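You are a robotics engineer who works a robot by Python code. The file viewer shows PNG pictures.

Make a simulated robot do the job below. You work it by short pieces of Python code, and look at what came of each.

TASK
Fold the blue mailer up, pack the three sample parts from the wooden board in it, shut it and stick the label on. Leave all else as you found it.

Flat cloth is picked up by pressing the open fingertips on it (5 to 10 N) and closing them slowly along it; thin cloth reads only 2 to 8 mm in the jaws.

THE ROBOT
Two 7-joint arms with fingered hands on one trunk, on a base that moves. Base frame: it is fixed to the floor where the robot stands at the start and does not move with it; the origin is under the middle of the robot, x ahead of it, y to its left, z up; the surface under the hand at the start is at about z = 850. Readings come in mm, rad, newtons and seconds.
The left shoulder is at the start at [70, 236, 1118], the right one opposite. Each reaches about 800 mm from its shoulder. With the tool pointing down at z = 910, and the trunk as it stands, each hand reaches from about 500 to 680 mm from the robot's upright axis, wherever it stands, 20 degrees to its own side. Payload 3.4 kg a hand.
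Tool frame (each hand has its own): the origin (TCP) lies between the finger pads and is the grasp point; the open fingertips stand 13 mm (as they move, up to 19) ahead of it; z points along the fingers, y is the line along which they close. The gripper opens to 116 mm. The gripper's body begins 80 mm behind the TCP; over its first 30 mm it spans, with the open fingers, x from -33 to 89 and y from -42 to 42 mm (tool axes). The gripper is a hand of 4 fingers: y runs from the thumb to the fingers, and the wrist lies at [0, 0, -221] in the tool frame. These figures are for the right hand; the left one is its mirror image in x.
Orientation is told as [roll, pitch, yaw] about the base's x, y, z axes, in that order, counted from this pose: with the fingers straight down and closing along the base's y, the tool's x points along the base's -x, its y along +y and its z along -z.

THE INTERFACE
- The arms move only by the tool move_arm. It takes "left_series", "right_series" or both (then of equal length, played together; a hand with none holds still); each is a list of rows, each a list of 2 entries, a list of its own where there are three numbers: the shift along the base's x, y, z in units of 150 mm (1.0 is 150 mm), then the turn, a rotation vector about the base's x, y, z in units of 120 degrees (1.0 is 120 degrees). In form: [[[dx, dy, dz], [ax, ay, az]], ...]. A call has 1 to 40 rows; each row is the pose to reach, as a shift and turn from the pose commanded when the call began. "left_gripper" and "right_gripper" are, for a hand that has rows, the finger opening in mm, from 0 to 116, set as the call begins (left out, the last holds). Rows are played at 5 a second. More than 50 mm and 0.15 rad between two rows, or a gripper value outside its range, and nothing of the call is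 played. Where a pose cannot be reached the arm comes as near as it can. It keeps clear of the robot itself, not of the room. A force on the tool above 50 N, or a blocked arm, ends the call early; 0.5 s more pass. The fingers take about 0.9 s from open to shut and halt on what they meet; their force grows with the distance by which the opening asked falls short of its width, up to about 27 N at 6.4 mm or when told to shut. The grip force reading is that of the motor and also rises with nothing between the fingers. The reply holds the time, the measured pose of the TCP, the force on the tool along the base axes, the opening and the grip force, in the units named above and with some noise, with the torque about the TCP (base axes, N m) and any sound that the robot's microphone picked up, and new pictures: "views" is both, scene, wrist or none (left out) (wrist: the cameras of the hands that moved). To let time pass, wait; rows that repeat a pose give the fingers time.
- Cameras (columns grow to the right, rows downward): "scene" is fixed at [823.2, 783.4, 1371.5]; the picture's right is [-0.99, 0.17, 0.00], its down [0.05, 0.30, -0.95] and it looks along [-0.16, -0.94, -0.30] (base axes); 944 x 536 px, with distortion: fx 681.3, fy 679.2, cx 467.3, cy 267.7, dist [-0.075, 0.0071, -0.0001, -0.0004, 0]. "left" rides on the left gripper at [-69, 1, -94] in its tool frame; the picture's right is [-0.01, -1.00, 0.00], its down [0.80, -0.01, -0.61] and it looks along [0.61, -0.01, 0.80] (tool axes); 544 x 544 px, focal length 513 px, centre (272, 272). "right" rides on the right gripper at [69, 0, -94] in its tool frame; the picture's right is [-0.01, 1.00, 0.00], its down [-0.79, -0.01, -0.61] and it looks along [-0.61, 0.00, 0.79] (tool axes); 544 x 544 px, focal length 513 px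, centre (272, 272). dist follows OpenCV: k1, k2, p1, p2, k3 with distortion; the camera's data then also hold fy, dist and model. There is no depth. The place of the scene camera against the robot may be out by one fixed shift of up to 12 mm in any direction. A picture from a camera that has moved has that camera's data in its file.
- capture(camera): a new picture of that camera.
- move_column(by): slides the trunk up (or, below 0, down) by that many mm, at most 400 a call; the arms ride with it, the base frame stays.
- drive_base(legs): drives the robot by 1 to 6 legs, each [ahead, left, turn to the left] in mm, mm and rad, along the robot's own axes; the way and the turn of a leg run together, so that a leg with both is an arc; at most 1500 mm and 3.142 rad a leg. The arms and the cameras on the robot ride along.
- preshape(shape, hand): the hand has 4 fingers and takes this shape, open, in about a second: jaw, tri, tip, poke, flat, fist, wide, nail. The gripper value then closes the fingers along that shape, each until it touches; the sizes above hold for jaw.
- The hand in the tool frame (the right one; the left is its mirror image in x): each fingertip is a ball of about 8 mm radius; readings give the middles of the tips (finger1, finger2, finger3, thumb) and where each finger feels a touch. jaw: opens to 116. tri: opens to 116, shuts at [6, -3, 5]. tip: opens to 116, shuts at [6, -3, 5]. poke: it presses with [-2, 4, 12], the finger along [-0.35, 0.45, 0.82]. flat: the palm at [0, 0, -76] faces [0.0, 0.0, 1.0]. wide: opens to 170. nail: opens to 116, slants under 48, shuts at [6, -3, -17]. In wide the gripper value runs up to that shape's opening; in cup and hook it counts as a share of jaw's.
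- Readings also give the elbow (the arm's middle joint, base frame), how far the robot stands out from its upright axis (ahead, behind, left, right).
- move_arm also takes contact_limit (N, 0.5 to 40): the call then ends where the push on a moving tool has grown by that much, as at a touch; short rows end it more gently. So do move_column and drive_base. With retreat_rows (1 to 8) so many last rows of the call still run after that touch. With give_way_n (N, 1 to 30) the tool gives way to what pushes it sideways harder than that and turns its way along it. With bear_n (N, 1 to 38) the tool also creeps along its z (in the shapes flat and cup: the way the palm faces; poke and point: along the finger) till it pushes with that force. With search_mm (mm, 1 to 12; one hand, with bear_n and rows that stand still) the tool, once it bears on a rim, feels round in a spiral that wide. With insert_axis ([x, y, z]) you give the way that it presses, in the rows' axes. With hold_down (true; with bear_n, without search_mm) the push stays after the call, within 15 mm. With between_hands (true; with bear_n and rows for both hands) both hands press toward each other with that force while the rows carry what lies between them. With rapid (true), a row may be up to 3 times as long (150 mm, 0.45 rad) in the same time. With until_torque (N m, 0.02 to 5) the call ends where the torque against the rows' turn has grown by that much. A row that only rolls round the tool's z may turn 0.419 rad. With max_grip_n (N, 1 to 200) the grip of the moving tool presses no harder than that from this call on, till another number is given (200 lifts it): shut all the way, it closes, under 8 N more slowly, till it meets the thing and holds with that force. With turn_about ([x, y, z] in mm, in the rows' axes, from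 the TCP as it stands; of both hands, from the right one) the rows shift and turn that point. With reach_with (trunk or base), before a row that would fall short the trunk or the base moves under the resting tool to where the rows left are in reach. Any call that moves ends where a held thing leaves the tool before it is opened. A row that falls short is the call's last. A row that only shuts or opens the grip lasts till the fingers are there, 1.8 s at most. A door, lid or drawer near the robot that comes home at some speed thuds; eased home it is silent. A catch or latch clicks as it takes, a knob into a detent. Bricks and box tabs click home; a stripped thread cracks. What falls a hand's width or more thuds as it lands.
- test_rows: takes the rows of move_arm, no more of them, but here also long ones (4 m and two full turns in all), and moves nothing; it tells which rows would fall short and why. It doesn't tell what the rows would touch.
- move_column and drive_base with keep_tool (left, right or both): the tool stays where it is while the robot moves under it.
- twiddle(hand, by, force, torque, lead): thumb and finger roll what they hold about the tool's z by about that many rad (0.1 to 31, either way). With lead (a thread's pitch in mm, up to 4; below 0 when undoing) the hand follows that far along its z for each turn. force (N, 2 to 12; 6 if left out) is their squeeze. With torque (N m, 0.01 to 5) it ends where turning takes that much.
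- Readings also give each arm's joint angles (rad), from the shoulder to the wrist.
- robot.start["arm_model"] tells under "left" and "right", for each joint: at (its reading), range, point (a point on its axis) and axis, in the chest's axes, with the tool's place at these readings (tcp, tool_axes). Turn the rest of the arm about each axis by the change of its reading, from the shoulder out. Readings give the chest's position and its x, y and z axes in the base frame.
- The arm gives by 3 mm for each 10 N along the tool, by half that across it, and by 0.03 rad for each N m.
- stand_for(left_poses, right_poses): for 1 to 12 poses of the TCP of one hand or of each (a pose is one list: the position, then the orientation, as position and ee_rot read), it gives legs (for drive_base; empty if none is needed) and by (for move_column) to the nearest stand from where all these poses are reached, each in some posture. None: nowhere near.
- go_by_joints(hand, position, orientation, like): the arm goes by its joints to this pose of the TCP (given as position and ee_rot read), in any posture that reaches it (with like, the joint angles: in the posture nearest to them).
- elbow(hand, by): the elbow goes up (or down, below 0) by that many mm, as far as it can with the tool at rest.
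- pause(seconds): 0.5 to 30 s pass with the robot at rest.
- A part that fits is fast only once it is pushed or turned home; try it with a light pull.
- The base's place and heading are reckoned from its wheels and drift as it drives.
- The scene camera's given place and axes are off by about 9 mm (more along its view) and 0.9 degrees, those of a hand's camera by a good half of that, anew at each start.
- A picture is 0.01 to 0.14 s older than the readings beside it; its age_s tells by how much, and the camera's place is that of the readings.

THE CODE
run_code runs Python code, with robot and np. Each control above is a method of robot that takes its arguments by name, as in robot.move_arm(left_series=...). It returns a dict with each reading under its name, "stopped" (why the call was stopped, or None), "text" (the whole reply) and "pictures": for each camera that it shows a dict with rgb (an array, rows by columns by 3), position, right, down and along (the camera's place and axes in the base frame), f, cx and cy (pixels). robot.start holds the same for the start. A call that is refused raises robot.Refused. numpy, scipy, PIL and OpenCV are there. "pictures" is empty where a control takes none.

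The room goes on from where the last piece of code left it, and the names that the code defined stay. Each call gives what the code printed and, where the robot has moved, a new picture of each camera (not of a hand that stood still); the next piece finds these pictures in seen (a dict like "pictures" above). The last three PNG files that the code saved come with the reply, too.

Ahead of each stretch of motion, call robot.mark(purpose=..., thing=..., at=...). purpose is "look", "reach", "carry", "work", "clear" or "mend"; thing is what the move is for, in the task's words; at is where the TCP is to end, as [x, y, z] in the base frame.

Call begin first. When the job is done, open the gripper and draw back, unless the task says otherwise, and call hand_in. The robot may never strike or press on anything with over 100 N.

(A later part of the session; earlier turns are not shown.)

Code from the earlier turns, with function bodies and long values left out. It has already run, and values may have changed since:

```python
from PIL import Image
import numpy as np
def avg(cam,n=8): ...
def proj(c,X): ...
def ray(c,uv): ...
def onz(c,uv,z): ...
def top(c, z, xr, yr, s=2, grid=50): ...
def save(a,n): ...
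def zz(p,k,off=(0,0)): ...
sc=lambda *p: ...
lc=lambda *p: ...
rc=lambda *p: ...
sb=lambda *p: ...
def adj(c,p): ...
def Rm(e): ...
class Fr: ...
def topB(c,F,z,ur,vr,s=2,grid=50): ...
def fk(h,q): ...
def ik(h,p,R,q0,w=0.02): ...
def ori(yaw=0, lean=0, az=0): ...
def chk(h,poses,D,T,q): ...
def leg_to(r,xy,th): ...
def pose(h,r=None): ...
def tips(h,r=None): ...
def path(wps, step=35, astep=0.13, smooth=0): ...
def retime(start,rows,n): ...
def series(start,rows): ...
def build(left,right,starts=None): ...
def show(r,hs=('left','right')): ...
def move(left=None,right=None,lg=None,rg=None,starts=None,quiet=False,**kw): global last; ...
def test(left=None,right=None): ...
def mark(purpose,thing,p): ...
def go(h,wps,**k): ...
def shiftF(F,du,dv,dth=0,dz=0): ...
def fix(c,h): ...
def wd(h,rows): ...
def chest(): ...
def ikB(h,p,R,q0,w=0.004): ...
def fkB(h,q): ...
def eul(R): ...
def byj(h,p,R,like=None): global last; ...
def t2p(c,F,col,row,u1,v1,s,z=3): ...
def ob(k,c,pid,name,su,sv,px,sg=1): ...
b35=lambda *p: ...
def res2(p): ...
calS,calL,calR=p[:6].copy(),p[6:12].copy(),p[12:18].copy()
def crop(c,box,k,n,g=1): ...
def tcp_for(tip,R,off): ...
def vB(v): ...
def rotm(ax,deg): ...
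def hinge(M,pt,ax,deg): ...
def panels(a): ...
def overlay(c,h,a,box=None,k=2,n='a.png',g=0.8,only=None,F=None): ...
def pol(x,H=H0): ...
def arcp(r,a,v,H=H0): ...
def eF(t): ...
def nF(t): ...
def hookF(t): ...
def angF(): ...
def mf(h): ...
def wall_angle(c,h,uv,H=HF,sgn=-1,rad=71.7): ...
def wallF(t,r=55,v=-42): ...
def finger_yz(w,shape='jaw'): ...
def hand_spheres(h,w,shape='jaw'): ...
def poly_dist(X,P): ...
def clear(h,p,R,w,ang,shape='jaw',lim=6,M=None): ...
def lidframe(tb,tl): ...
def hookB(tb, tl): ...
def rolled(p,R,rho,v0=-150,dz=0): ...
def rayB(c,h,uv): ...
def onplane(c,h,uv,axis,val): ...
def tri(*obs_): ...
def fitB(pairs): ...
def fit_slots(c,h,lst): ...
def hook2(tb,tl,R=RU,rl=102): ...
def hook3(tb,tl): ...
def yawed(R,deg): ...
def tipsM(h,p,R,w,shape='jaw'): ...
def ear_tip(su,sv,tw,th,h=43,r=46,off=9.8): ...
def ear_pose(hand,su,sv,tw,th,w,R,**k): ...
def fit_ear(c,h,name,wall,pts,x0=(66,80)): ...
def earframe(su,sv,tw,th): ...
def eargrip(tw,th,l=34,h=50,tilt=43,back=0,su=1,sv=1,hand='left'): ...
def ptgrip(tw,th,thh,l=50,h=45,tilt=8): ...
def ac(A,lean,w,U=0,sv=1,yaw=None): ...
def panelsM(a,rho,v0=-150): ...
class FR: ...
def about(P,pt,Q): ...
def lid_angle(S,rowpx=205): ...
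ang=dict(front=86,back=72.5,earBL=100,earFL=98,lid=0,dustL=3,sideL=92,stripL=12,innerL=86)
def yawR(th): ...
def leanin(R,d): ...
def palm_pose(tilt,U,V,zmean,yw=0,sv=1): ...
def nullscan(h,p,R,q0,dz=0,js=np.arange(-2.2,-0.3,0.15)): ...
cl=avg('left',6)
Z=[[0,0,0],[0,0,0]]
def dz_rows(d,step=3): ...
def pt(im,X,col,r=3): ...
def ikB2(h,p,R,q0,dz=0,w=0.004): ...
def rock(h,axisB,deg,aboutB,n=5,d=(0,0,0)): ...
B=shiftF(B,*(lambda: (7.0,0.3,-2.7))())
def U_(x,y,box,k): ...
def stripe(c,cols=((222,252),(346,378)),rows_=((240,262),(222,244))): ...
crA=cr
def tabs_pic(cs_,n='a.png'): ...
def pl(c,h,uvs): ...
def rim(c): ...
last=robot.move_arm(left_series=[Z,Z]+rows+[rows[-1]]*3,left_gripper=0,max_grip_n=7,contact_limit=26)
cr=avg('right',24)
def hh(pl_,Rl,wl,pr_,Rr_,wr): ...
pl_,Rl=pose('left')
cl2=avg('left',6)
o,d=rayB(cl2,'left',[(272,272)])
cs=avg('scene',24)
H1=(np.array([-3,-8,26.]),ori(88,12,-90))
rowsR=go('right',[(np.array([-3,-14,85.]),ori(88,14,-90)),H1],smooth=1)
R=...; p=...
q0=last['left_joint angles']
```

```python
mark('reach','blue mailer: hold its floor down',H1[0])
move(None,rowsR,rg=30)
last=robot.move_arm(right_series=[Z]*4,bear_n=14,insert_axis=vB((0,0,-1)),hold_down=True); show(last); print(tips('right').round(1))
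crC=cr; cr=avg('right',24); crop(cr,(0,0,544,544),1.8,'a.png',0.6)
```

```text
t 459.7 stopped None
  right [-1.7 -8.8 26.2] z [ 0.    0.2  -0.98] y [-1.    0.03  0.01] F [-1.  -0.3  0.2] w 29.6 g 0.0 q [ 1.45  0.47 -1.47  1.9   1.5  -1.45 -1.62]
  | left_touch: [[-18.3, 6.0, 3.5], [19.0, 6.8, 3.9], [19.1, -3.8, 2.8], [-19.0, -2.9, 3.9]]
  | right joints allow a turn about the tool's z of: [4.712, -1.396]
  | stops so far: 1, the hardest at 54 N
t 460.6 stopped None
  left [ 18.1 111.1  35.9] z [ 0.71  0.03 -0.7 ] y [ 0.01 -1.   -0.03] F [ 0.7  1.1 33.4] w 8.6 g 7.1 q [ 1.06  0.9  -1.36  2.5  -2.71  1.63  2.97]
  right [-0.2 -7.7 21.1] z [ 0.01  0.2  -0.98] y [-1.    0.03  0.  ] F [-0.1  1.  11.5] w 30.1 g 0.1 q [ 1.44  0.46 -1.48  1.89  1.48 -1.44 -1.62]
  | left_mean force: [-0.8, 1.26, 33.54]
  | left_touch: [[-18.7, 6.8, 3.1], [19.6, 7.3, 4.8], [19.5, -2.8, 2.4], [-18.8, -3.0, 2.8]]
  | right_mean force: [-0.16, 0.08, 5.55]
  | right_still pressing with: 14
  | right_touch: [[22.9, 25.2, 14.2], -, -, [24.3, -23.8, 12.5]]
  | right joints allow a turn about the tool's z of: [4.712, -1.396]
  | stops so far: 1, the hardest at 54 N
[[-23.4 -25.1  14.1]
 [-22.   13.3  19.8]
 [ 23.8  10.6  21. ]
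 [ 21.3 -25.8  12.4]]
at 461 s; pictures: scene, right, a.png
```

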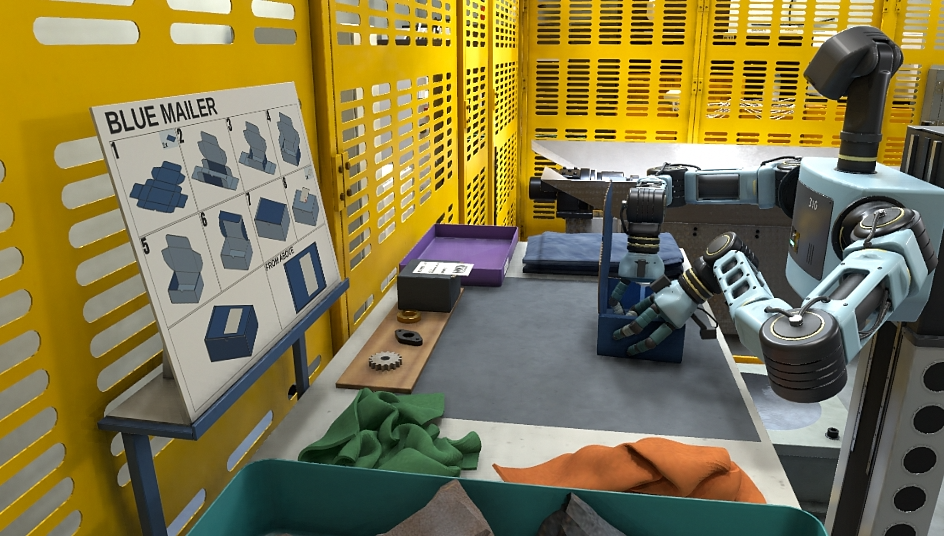

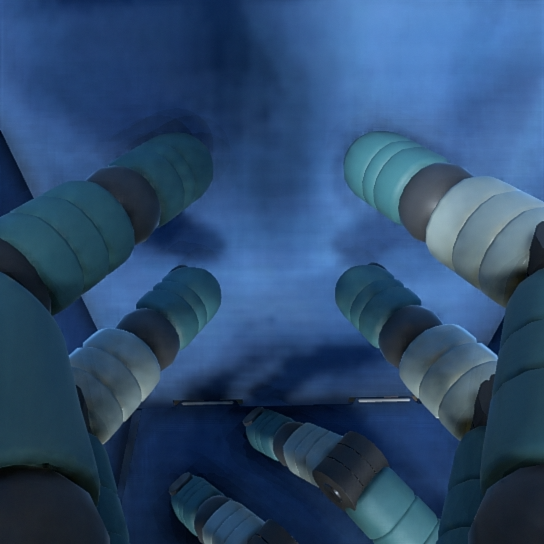

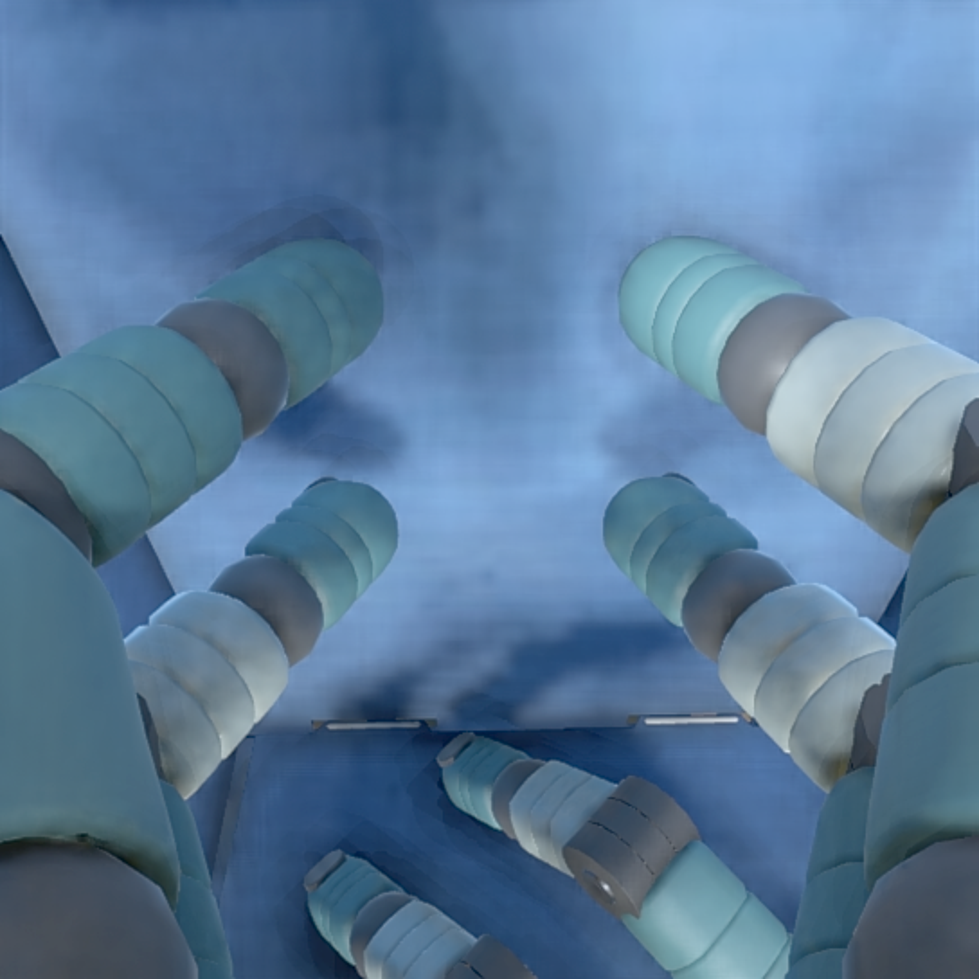

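```python
from scipy.ndimage import map_coordinates
def tabprof(c,xs,y0,y1,h='right'):
    im=c['rgb'].astype(float); g=im[y0:y1,:,0]; yc=[]
    for x in xs:
        w=np.clip(g[:,x]-np.median(g[:,x])-0.35*(g[:,x].max()-np.median(g[:,x])),0,None); yc.append((w*np.arange(y0,y1)).sum()/w.sum())
    a,b=np.polyfit(xs,yc,1); ss=np.arange(-7,7.1,0.5)
    P=np.array([[map_coordinates(im[:,:,ch],[a*xs+b+s,xs],order=1).mean() for s in ss] for ch in (0,2)])
    xm=xs.mean(); ym=a*xm+b; X=onplane(c,h,[(xm,ym),(xm,ym-1)],2,2.2); o,d=rayB(c,h,[(xm,ym)])
    print('stripe px',round(ym,2),'floor pt',X[0].round(2),'mm/px',round(X[0,1]-X[1,1],3),'cot',round(-d[0,1]/d[0,2],3)); print(P.round().astype(int))
tabprof(cr,np.arange(362,405),390,410); tabprof(crA,np.arange(350,374),222,244)
crop(cr,(335,385,425,420),11,'a.png',0.5); crop(cr,(125,385,255,425),8,'b.png',0.45)
```

```text
stripe px 399.98 floor pt [-42.14 110.82   2.2 ] mm/px 0.95 cot 2.028
[[ 46  46  46  46  47  49  46  36  30  34  50  77 109 133 147 143 110  72  46  32  29  30  31  32  32  32  32  31  31]
 [105 103 102 100  97  96  89  74  65  67  81 106 135 159 172 170 141 107  86  78  80  84  87  90  91  92  93  94  94]]
stripe px 232.57 floor pt [-40.93 110.7    2.2 ] mm/px 1.071 cot 1.496
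[[18 18 18 18 18 18 19 18 14 10 12 24 42 61 71 61 41 24 14 11 11 11 11 11 11 10 10 10 10]
 [49 49 49 48 48 48 47 44 38 31 30 39 56 74 85 77 59 45 38 38 40 41 42 42 42 42 42 42 42]]
at 461 s; pictures: a.png, b.png
```

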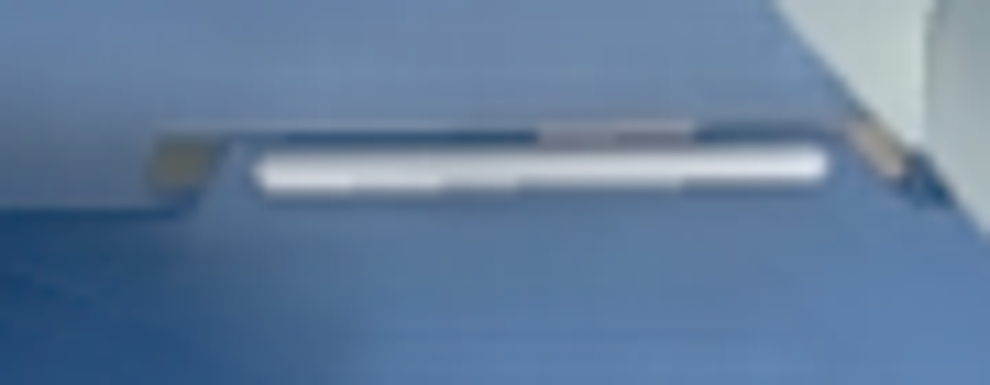

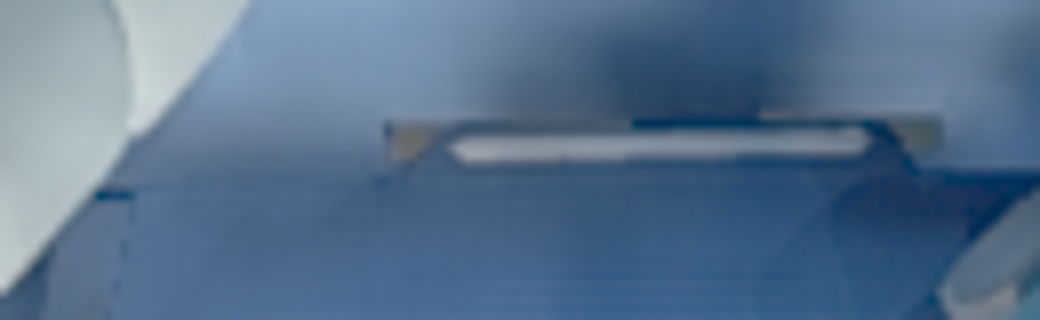

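```python
sounds=[]
def avg(cam,n=8):
    rs=[robot.capture(camera=cam) for i in range(n)]
    for r in rs:
        for l in r['text'].split('\n'):
            if any(w in l.lower() for w in ('sound','click','thud','heard')): sounds.append(l); print('SOUND',l)
    ps=[r['pictures'][cam] for r in rs]
    p=dict(ps[-1]); p['rgb']=np.mean([q['rgb'].astype(float) for q in ps],0).round().astype(np.uint8)
    return p
mark('work','blue mailer: seat the left tabs',pose('left')[0])
last=robot.move_arm(left_series=[Z]*5,left_gripper=24); show(last); print(tips('left').round(1),np.array(last['left_torque'])@B.R)
crD=cr; cr=avg('right',24); tabprof(cr,np.arange(362,405),385,412)
def tabs2(cs_,n='a.png'):
    M=Image.new('RGB',(1400,260*len(cs_)))
    for i,c in enumerate(cs_):
        a=Image.fromarray(np.clip((c['rgb']/255.)**0.5*255,0,255).astype(np.uint8))
        M.paste(a.crop((125,380,255,420)).resize((845,260),Image.BICUBIC),(0,260*i)); M.paste(a.crop((340,380,425,420)).resize((552,260),Image.BICUBIC),(848,260*i))
    M.save(n)
tabs2([crD,cr])
```

```text
t 462.8 stopped None
  left [ 18.1 110.9  36.1] z [ 0.71  0.03 -0.7 ] y [ 0.01 -1.   -0.03] F [ 5.9  1.  38.5] w 25.9 g 0.1 q [ 1.06  0.9  -1.36  2.51 -2.71  1.62  2.97]
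  right [-0.7 -7.6 20.7] z [ 0.01  0.2  -0.98] y [-1.    0.04  0.  ] F [-1.9 -0.3 15.6] w 29.0 g 0.1 q [ 1.44  0.46 -1.48  1.89  1.48 -1.44 -1.61]
  | left_mean force: [4.33, -0.51, 37.0]
  | right_mean force: [-0.1, -0.33, 13.55]
  | right_still pressing with: 14
  | right_touch: [[22.4, 22.7, 13.2], -, -, [24.0, -22.1, 13.5]]
  | left joints allow a turn about the tool's z of: [6.283, 0.0]
  | stops so far: 1, the hardest at 54 N
[[  8.1  91.2  18.8]
 [ 35.1  89.5  46.5]
 [ 33.9 130.4  48.1]
 [  7.1 131.2  20.6]] [-0.10508545  3.2070948  -0.08      ]
stripe px 401.39 floor pt [-42.13 108.7    2.2 ] mm/px 0.931 cot 2.014
[[ 44  45  45  47  47  46  47  48  45  42  58  86 115 140 152 150 115  72  47  34  32  33  34  34  34  33  33  32  32]
 [102 102 102 103 103 102 101  99  92  84  94 116 142 163 176 176 145 109  91  85  88  93  96  98  98  97  97  97  97]]
at 463 s; pictures: scene, left, a.png
```

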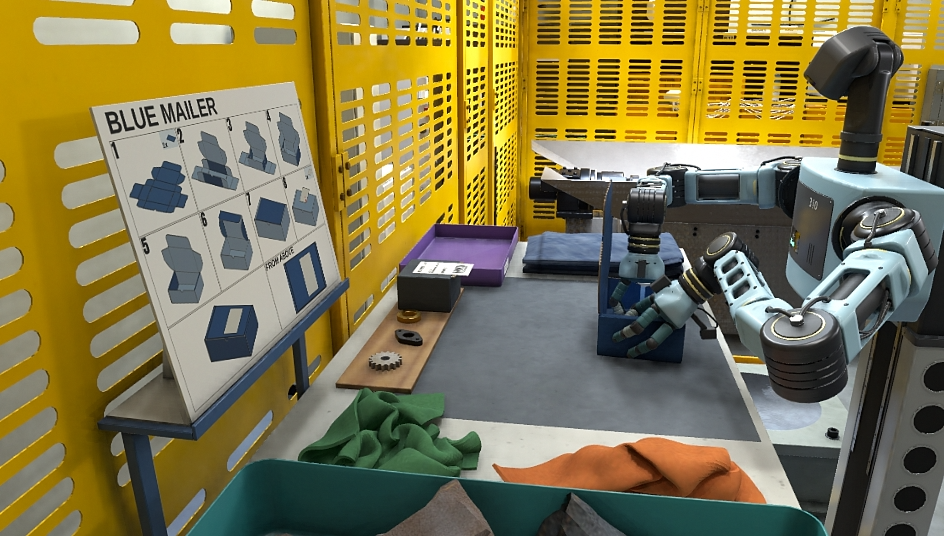

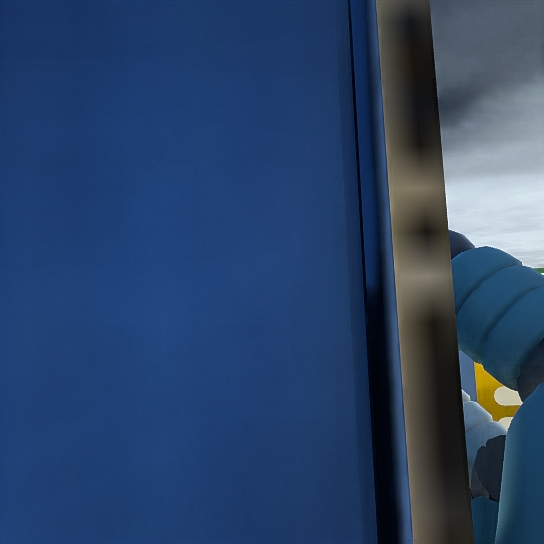

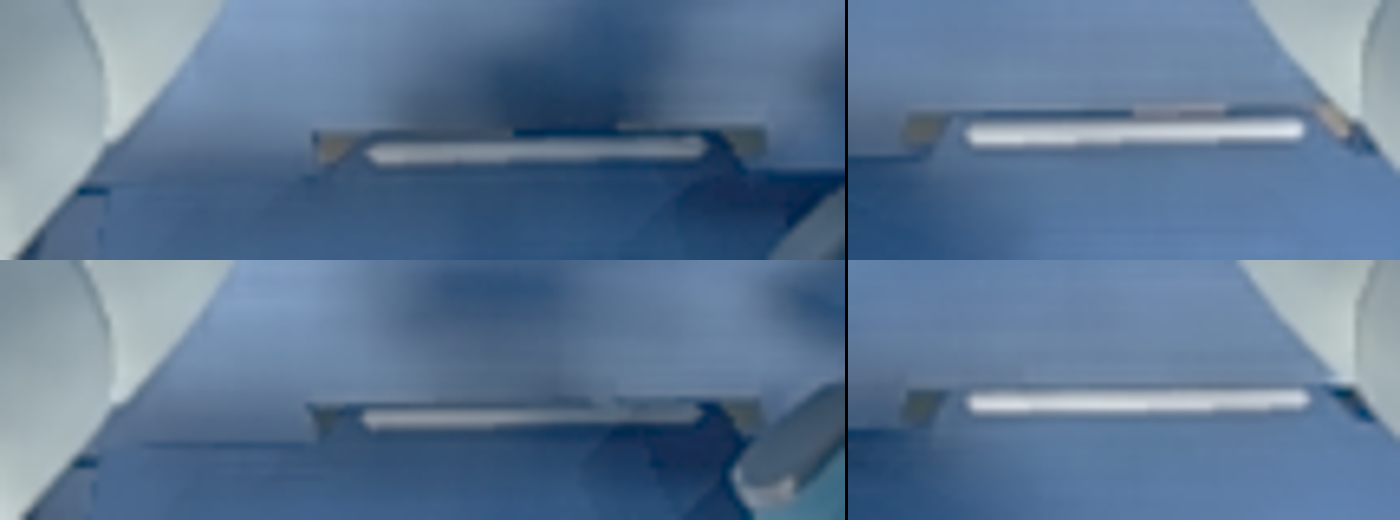

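```python
cm=(np.array([16,110.8,19.5]),palm_pose(48.5,0,0,0,-0.3)[1])
P1=palm_pose(40,24,110.6,56,0)
rows=path([cm,palm_pose(45,21,110.7,34,0),P1],step=12,astep=0.08)
print(len(rows),robot.test_rows(left_series=series(cm,rows))['text'].split('\n')[0])
mark('clear','blue mailer: left wall',P1[0])
move(rows,starts={'left':cm}); print(tips('left').round(1))
crE=cr; cr=avg('right',24); tabprof(cr,np.arange(362,405),385,412); tabs2([crD,crE,cr])
cl=avg('left',6); crop(cl,(0,0,544,544),1.8,'b.png',0.7)
```

```text
4 every row is in reach
t 464.2 stopped None
  left [ 19.5 111.9  58.2] z [ 0.64  0.03 -0.77] y [ 0.01 -1.   -0.03] F [ 0.1 -1.2  0.6] w 23.7 g 0.1 q [ 1.13  0.86 -1.25  2.47 -2.47  1.7   2.93]
  | left_touch: [[-20.1, 14.7, 7.0], -, -, -]
  | right_still pressing with: 14
  | right_touch: [[22.3, 27.7, 14.2], -, -, [23.2, -27.3, 13.9]]
  | left joints allow a turn about the tool's z of: [6.283, -0.524]
  | stops so far: 1, the hardest at 54 N
[[  8.4  90.3  41.1]
 [ 37.7  90.6  66.9]
 [ 36.2 131.5  68.6]
 [  7.8 131.4  43.9]]
stripe px 389.99 floor pt [-39.59  98.14   2.2 ] mm/px 0.866 cot 1.903
[[ 28  25  23  21  19  20  25  35  53  80 113 146 172 186 187 170 141 105  72  53  46  44  45  45  45  44  44  44  44]
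 [ 71  69  68  67  67  70  76  88 105 130 160 188 211 222 223 211 187 159 135 124 122 124 128 129 130 130 130 130 130]]
at 464 s; pictures: scene, left, a.png, b.png
```

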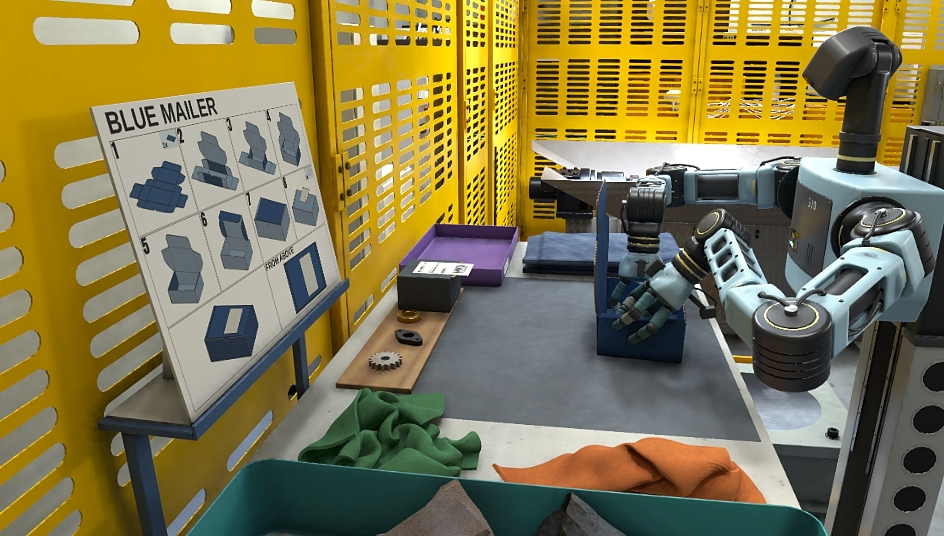

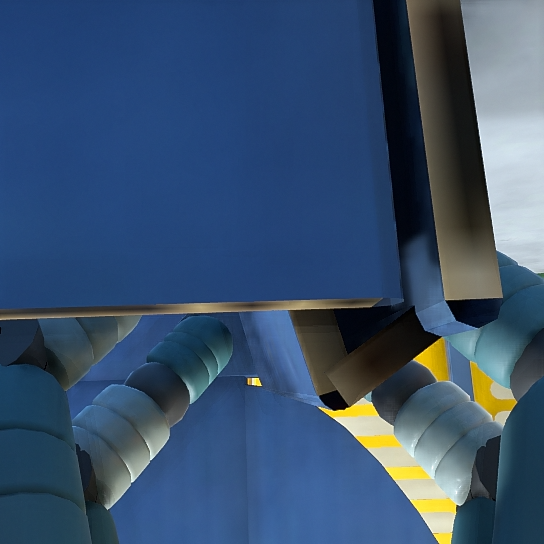

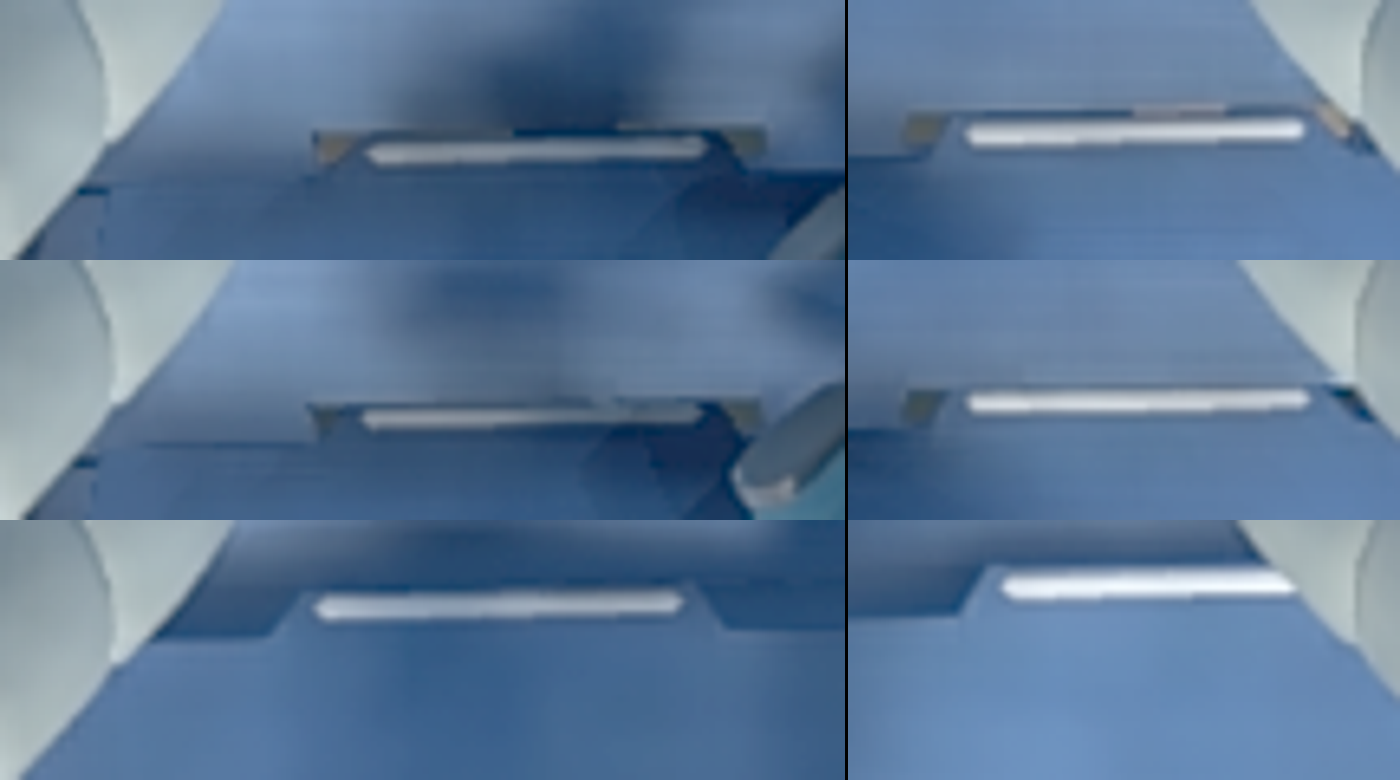

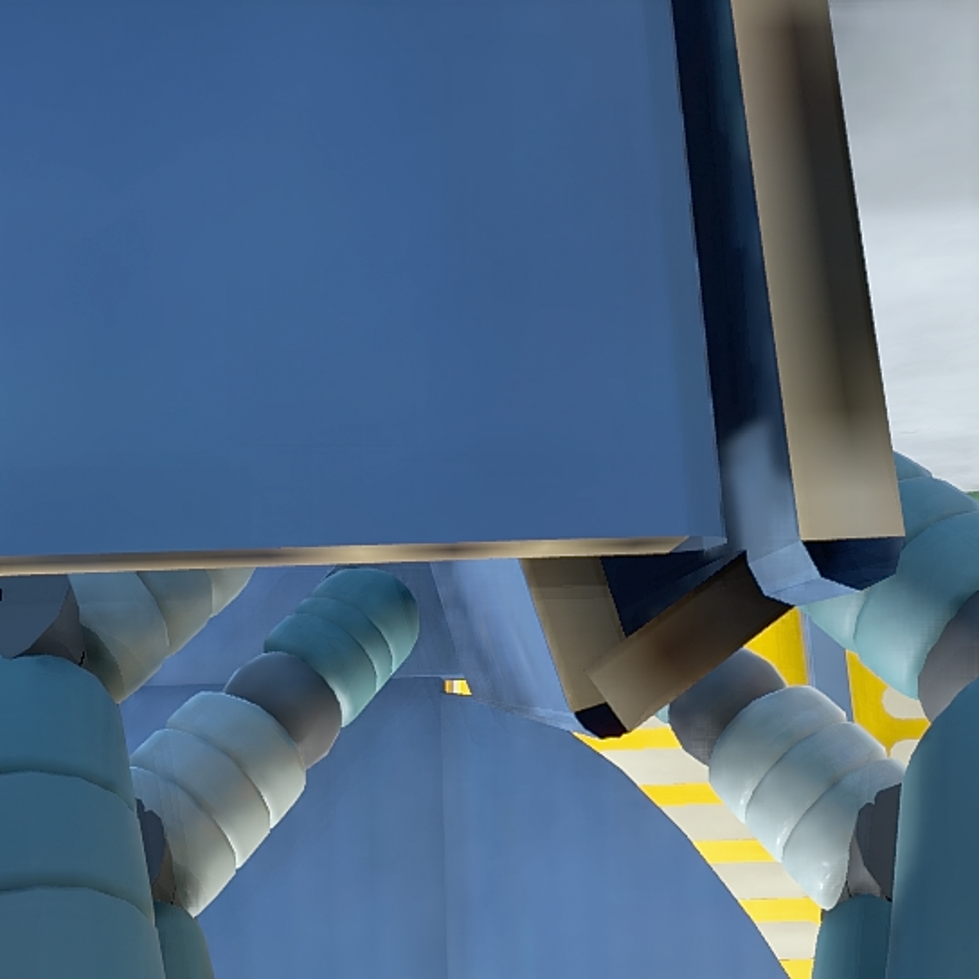

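```python
cl=avg('left',32); crop(cl,(280,270,520,420),5,'a.png',0.4)
cs=avg('scene',24); crop(cs,(575,170,705,370),5,'b.png',0.6)
crop(cr,(0,0,544,544),1.8,'c.png',0.55)
print(B.b(cl['position']), rayB(cl,'left',[(272,272)]))
```

```text
[-94.66578873 107.84136349  87.9       ] (array([-100.41786813,  105.4605108 ,   79.61701609]), array([[ 0.97547234,  0.02681433, -0.21848274]]))
at 464 s; pictures: a.png, b.png, c.png
```

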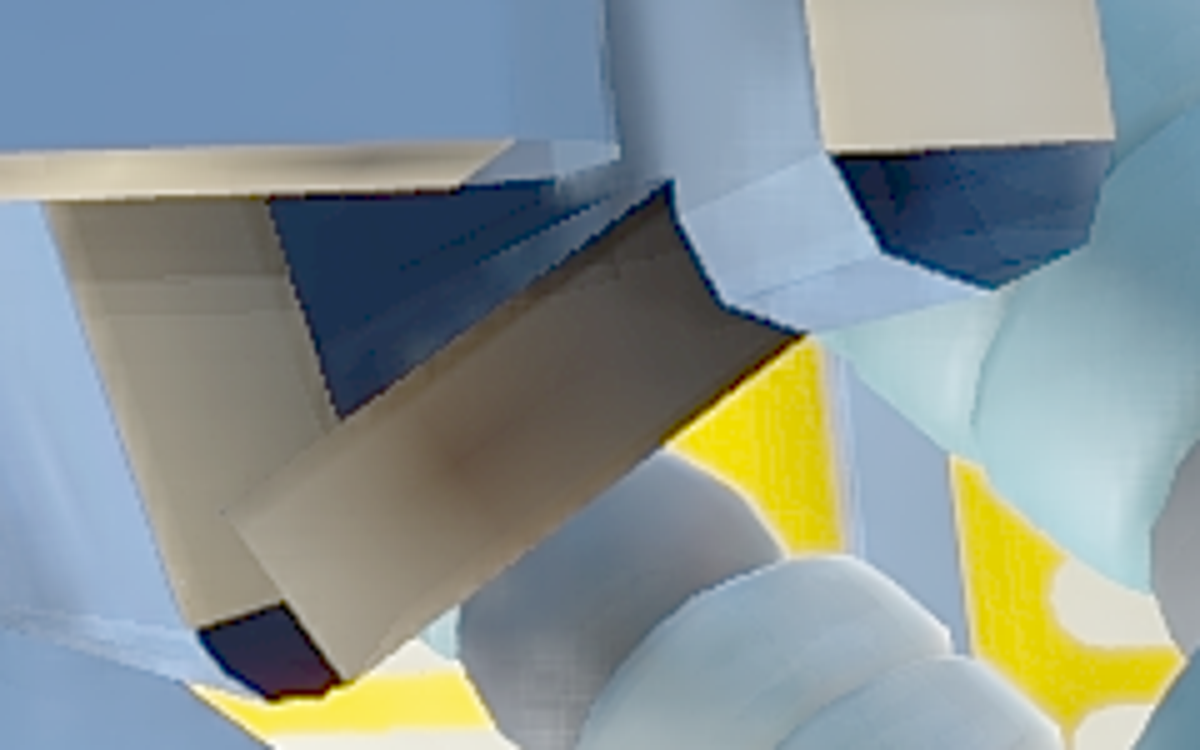

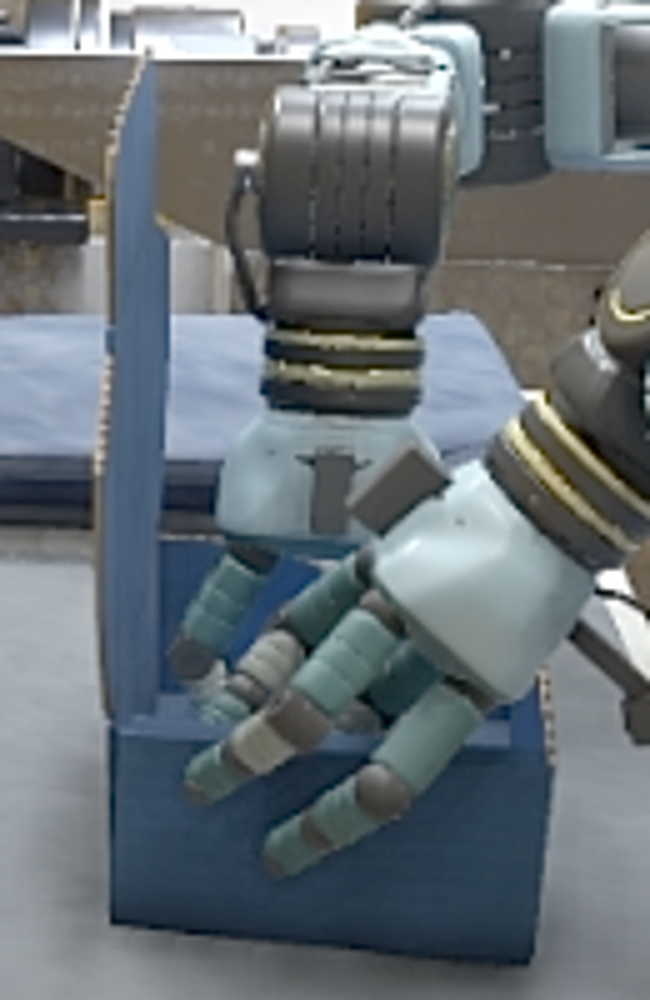

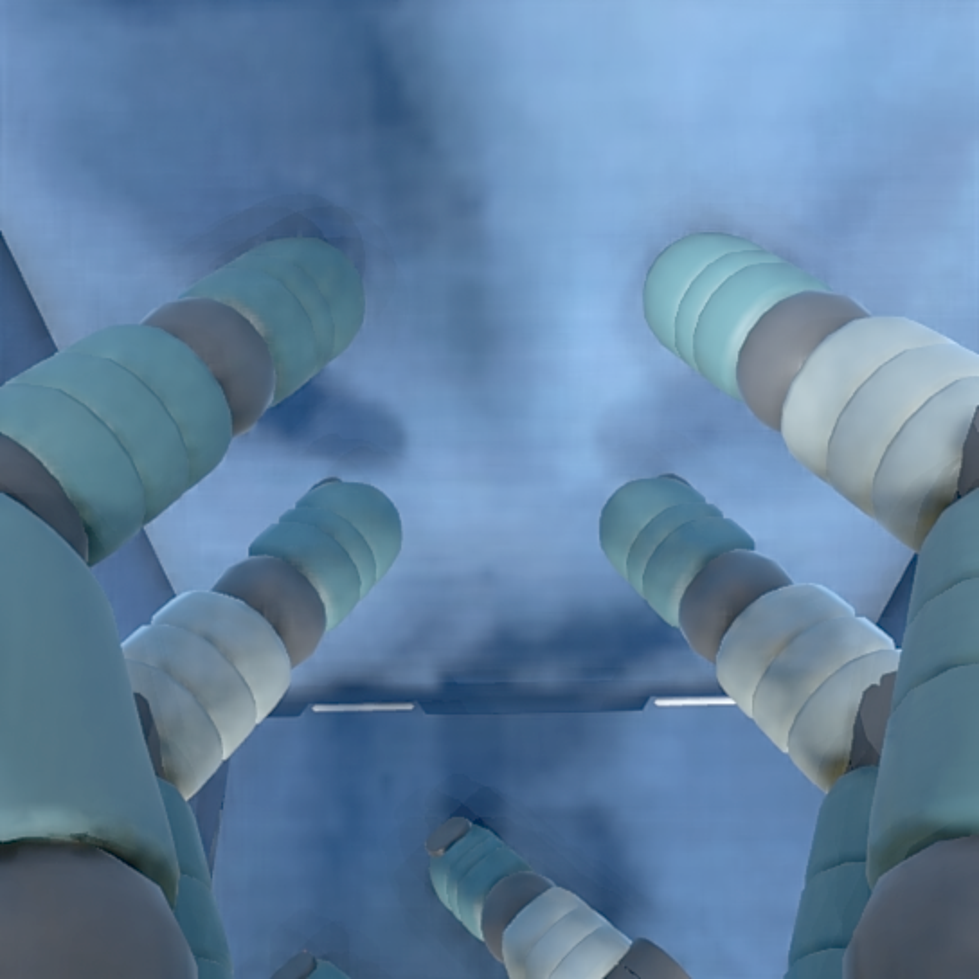

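```python
bx=(575,170); k=5
for nm,xy,Vv in [('tuck top left',(112,145),97),('tuck top far',(150,55),-88),('lid/tuck left',(110,340),100),('wall top left',(112,722),114),('outer wall bottom back',(111,923),114.6),('wall top right',(162,540),-110),('front wall top right',(540,672),-5),('outer wall bottom front',(531,963),114.6),('outer wall top front',(551,765),114)]:
    print(nm,onplane(cs,'scene',[U_(*xy,bx,k)],1,Vv).round(1))
overlay(cs,'scene',dict(ang,back=90,front=90),(575,170,705,370),5,'a.png',0.6,only=('lid','tuck','back','sideL','dustL','front'))
```

```text
tuck top left [[ 81.7  97.  277.4]]
tuck top far [[ 77.1 -88.  273.6]]
lid/tuck left [[ 78.8 100.  210.6]]
wall top left [[ 70.4 114.   77.1]]
outer wall bottom back [[ 66.5 114.6   0.9]]
wall top right [[  62.3 -110.    69.5]]
front wall top right [[-81.9  -5.   63.2]]
outer wall bottom front [[-77.9 114.6  -0.2]]
outer wall top front [[-77.6 114.   73.9]]
at 464 s; pictures: a.png
```

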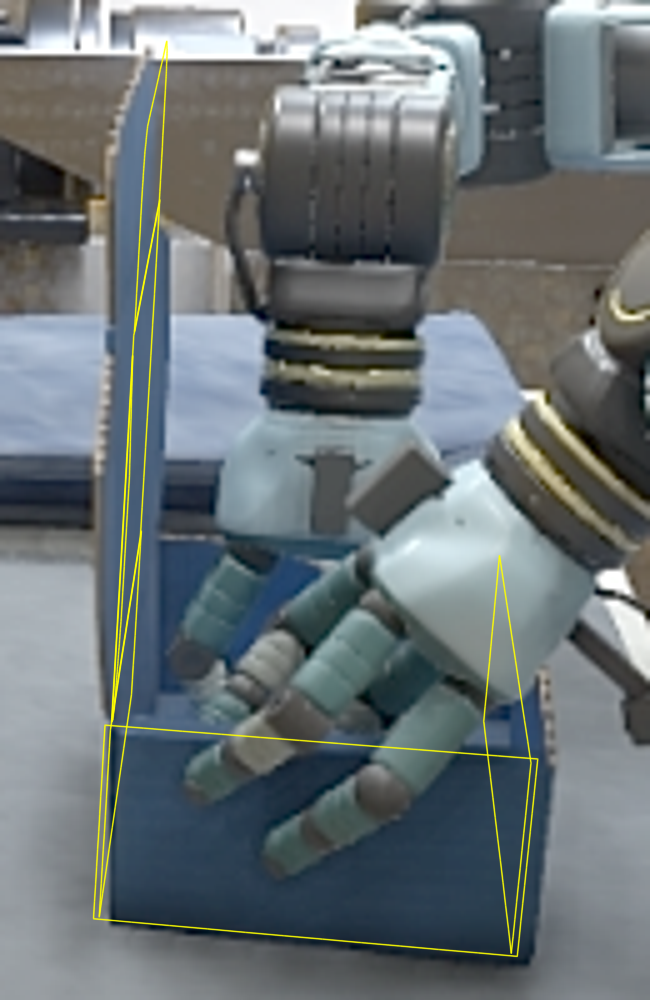

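```python
P1=palm_pose(43,29,112.5,78.5,0)
rows=go('left',[P1],step=12)
print(robot.test_rows(**build(rows+[palm_pose(43,29,112.5,60,0)],None))['text'].split('\n')[0])
mark('reach','blue mailer: top of the left wall',P1[0])
move(rows); print(tips('left').round(1))
cl=avg('left',6); crop(cl,(0,0,544,544),1.8,'b.png',0.7)
```

```text
every row is in reach
t 465.4 stopped None
  left [ 25.2 112.3  82.4] z [ 0.68 -0.   -0.73] y [-0. -1.  0.] F [ 0.1 -2.5  0.8] w 23.8 g 0.1 q [ 1.14  0.89 -1.19  2.5  -2.45  1.67  2.91]
  | left_touch: [[-21.1, 14.4, 8.3], -, -, -]
  | right_still pressing with: 14
  | right_touch: [[22.9, 28.1, 13.7], -, -, [23.1, -26.6, 14.2]]
  | left joints allow a turn about the tool's z of: [6.283, -0.524]
  | stops so far: 1, the hardest at 54 N
[[ 14.2  92.8  67.1]
 [ 42.5  91.   92.7]
 [ 41.7 131.9  93.1]
 [ 14.7 131.5  66.9]]
at 465 s; pictures: scene, left, b.png
```

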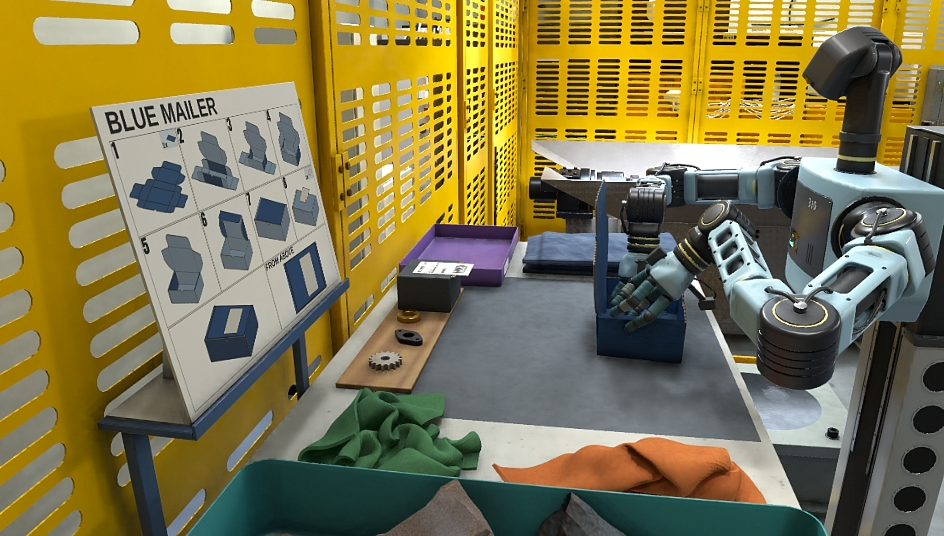

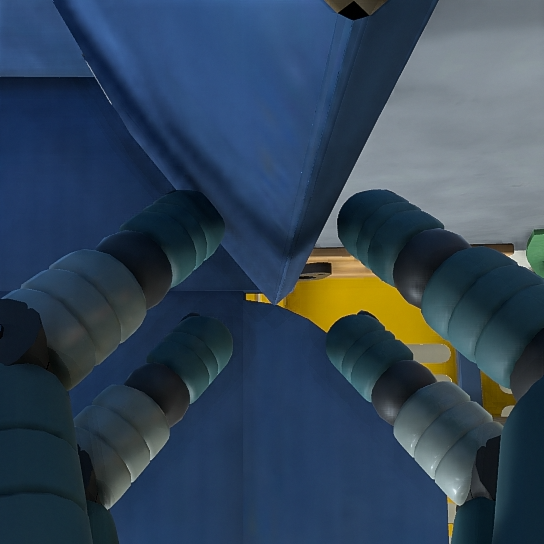

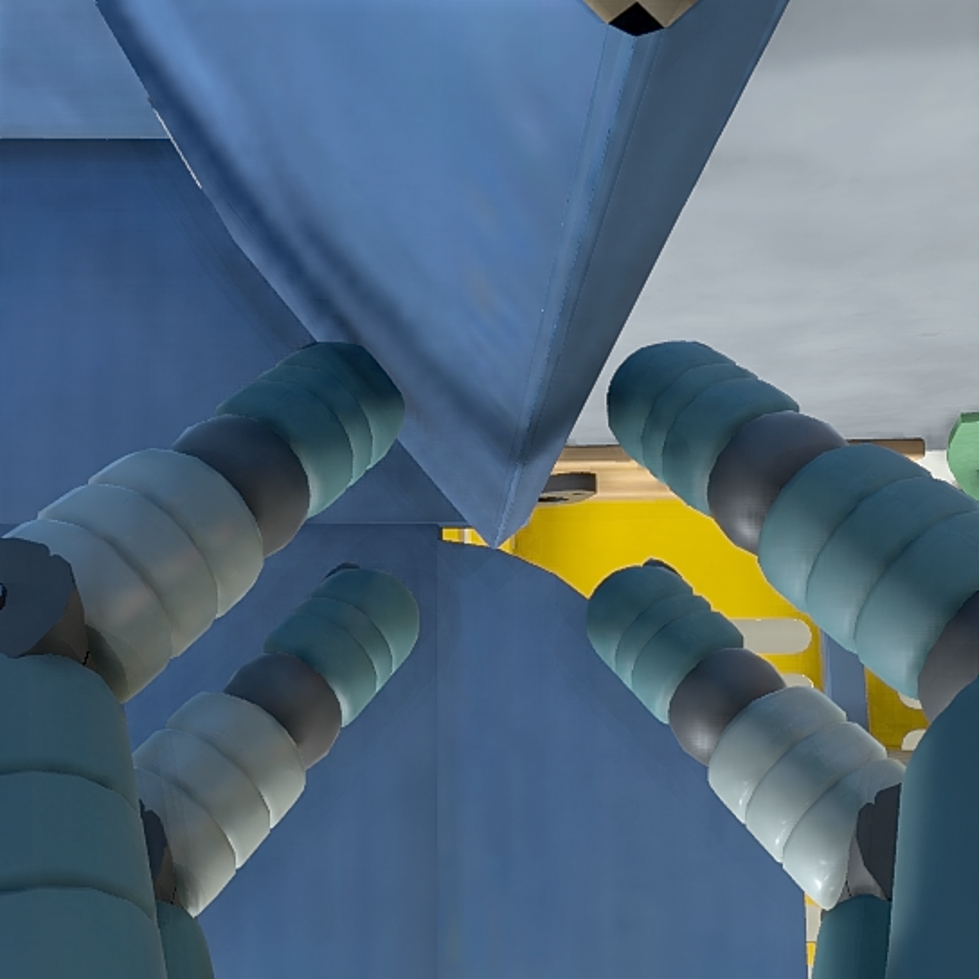

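```python
mark('work','blue mailer: shut the left inner wall and press its top',P1[0]-[0,0,8])
r_=dz_rows((0,0,-2),3)
last=robot.move_arm(left_series=r_*6,left_gripper=0,max_grip_n=200); show(last); print(tips('left').round(1))
cl=avg('left',6); crop(cl,(0,0,544,544),1.8,'b.png',0.7)
crF=cr; cr=avg('right',12); tabs2([crD,crE,cr])
```

```text
t 468.1 stopped None
  left [ 25.6 113.2  80. ] z [ 0.68 -0.   -0.73] y [-0. -1. -0.] F [ 0.4  1.6 -2.6] w 6.5 g 17.5 q [ 1.14  0.89 -1.2   2.5  -2.47  1.68  2.91]
  right [ 1.4 -7.6 21.2] z [ 0.01  0.2  -0.98] y [-1.    0.03 -0.  ] F [ 0.2 -2.  14.4] w 30.0 g 0.1 q [ 1.44  0.46 -1.48  1.9   1.48 -1.44 -1.61]
  | left_mean force: [0.24, -0.25, 0.59]
  | left_touch: [[-19.0, 7.8, 2.8], -, -, [-18.4, -1.9, 2.4]]
  | right_mean force: [-0.57, -1.76, 14.08]
  | right_still pressing with: 14
  | right_touch: [[22.9, 24.6, 13.7], -, -, [24.1, -25.1, 13.5]]
  | left joints allow a turn about the tool's z of: [6.283, -0.524]
  | stops so far: 1, the hardest at 54 N
[[ 13.9  99.1  65. ]
 [ 42.4 107.3  89.9]
 [ 42.7 118.1  90.3]
 [ 13.9 120.5  66.5]]
at 468 s; pictures: scene, left, b.png, a.png
```

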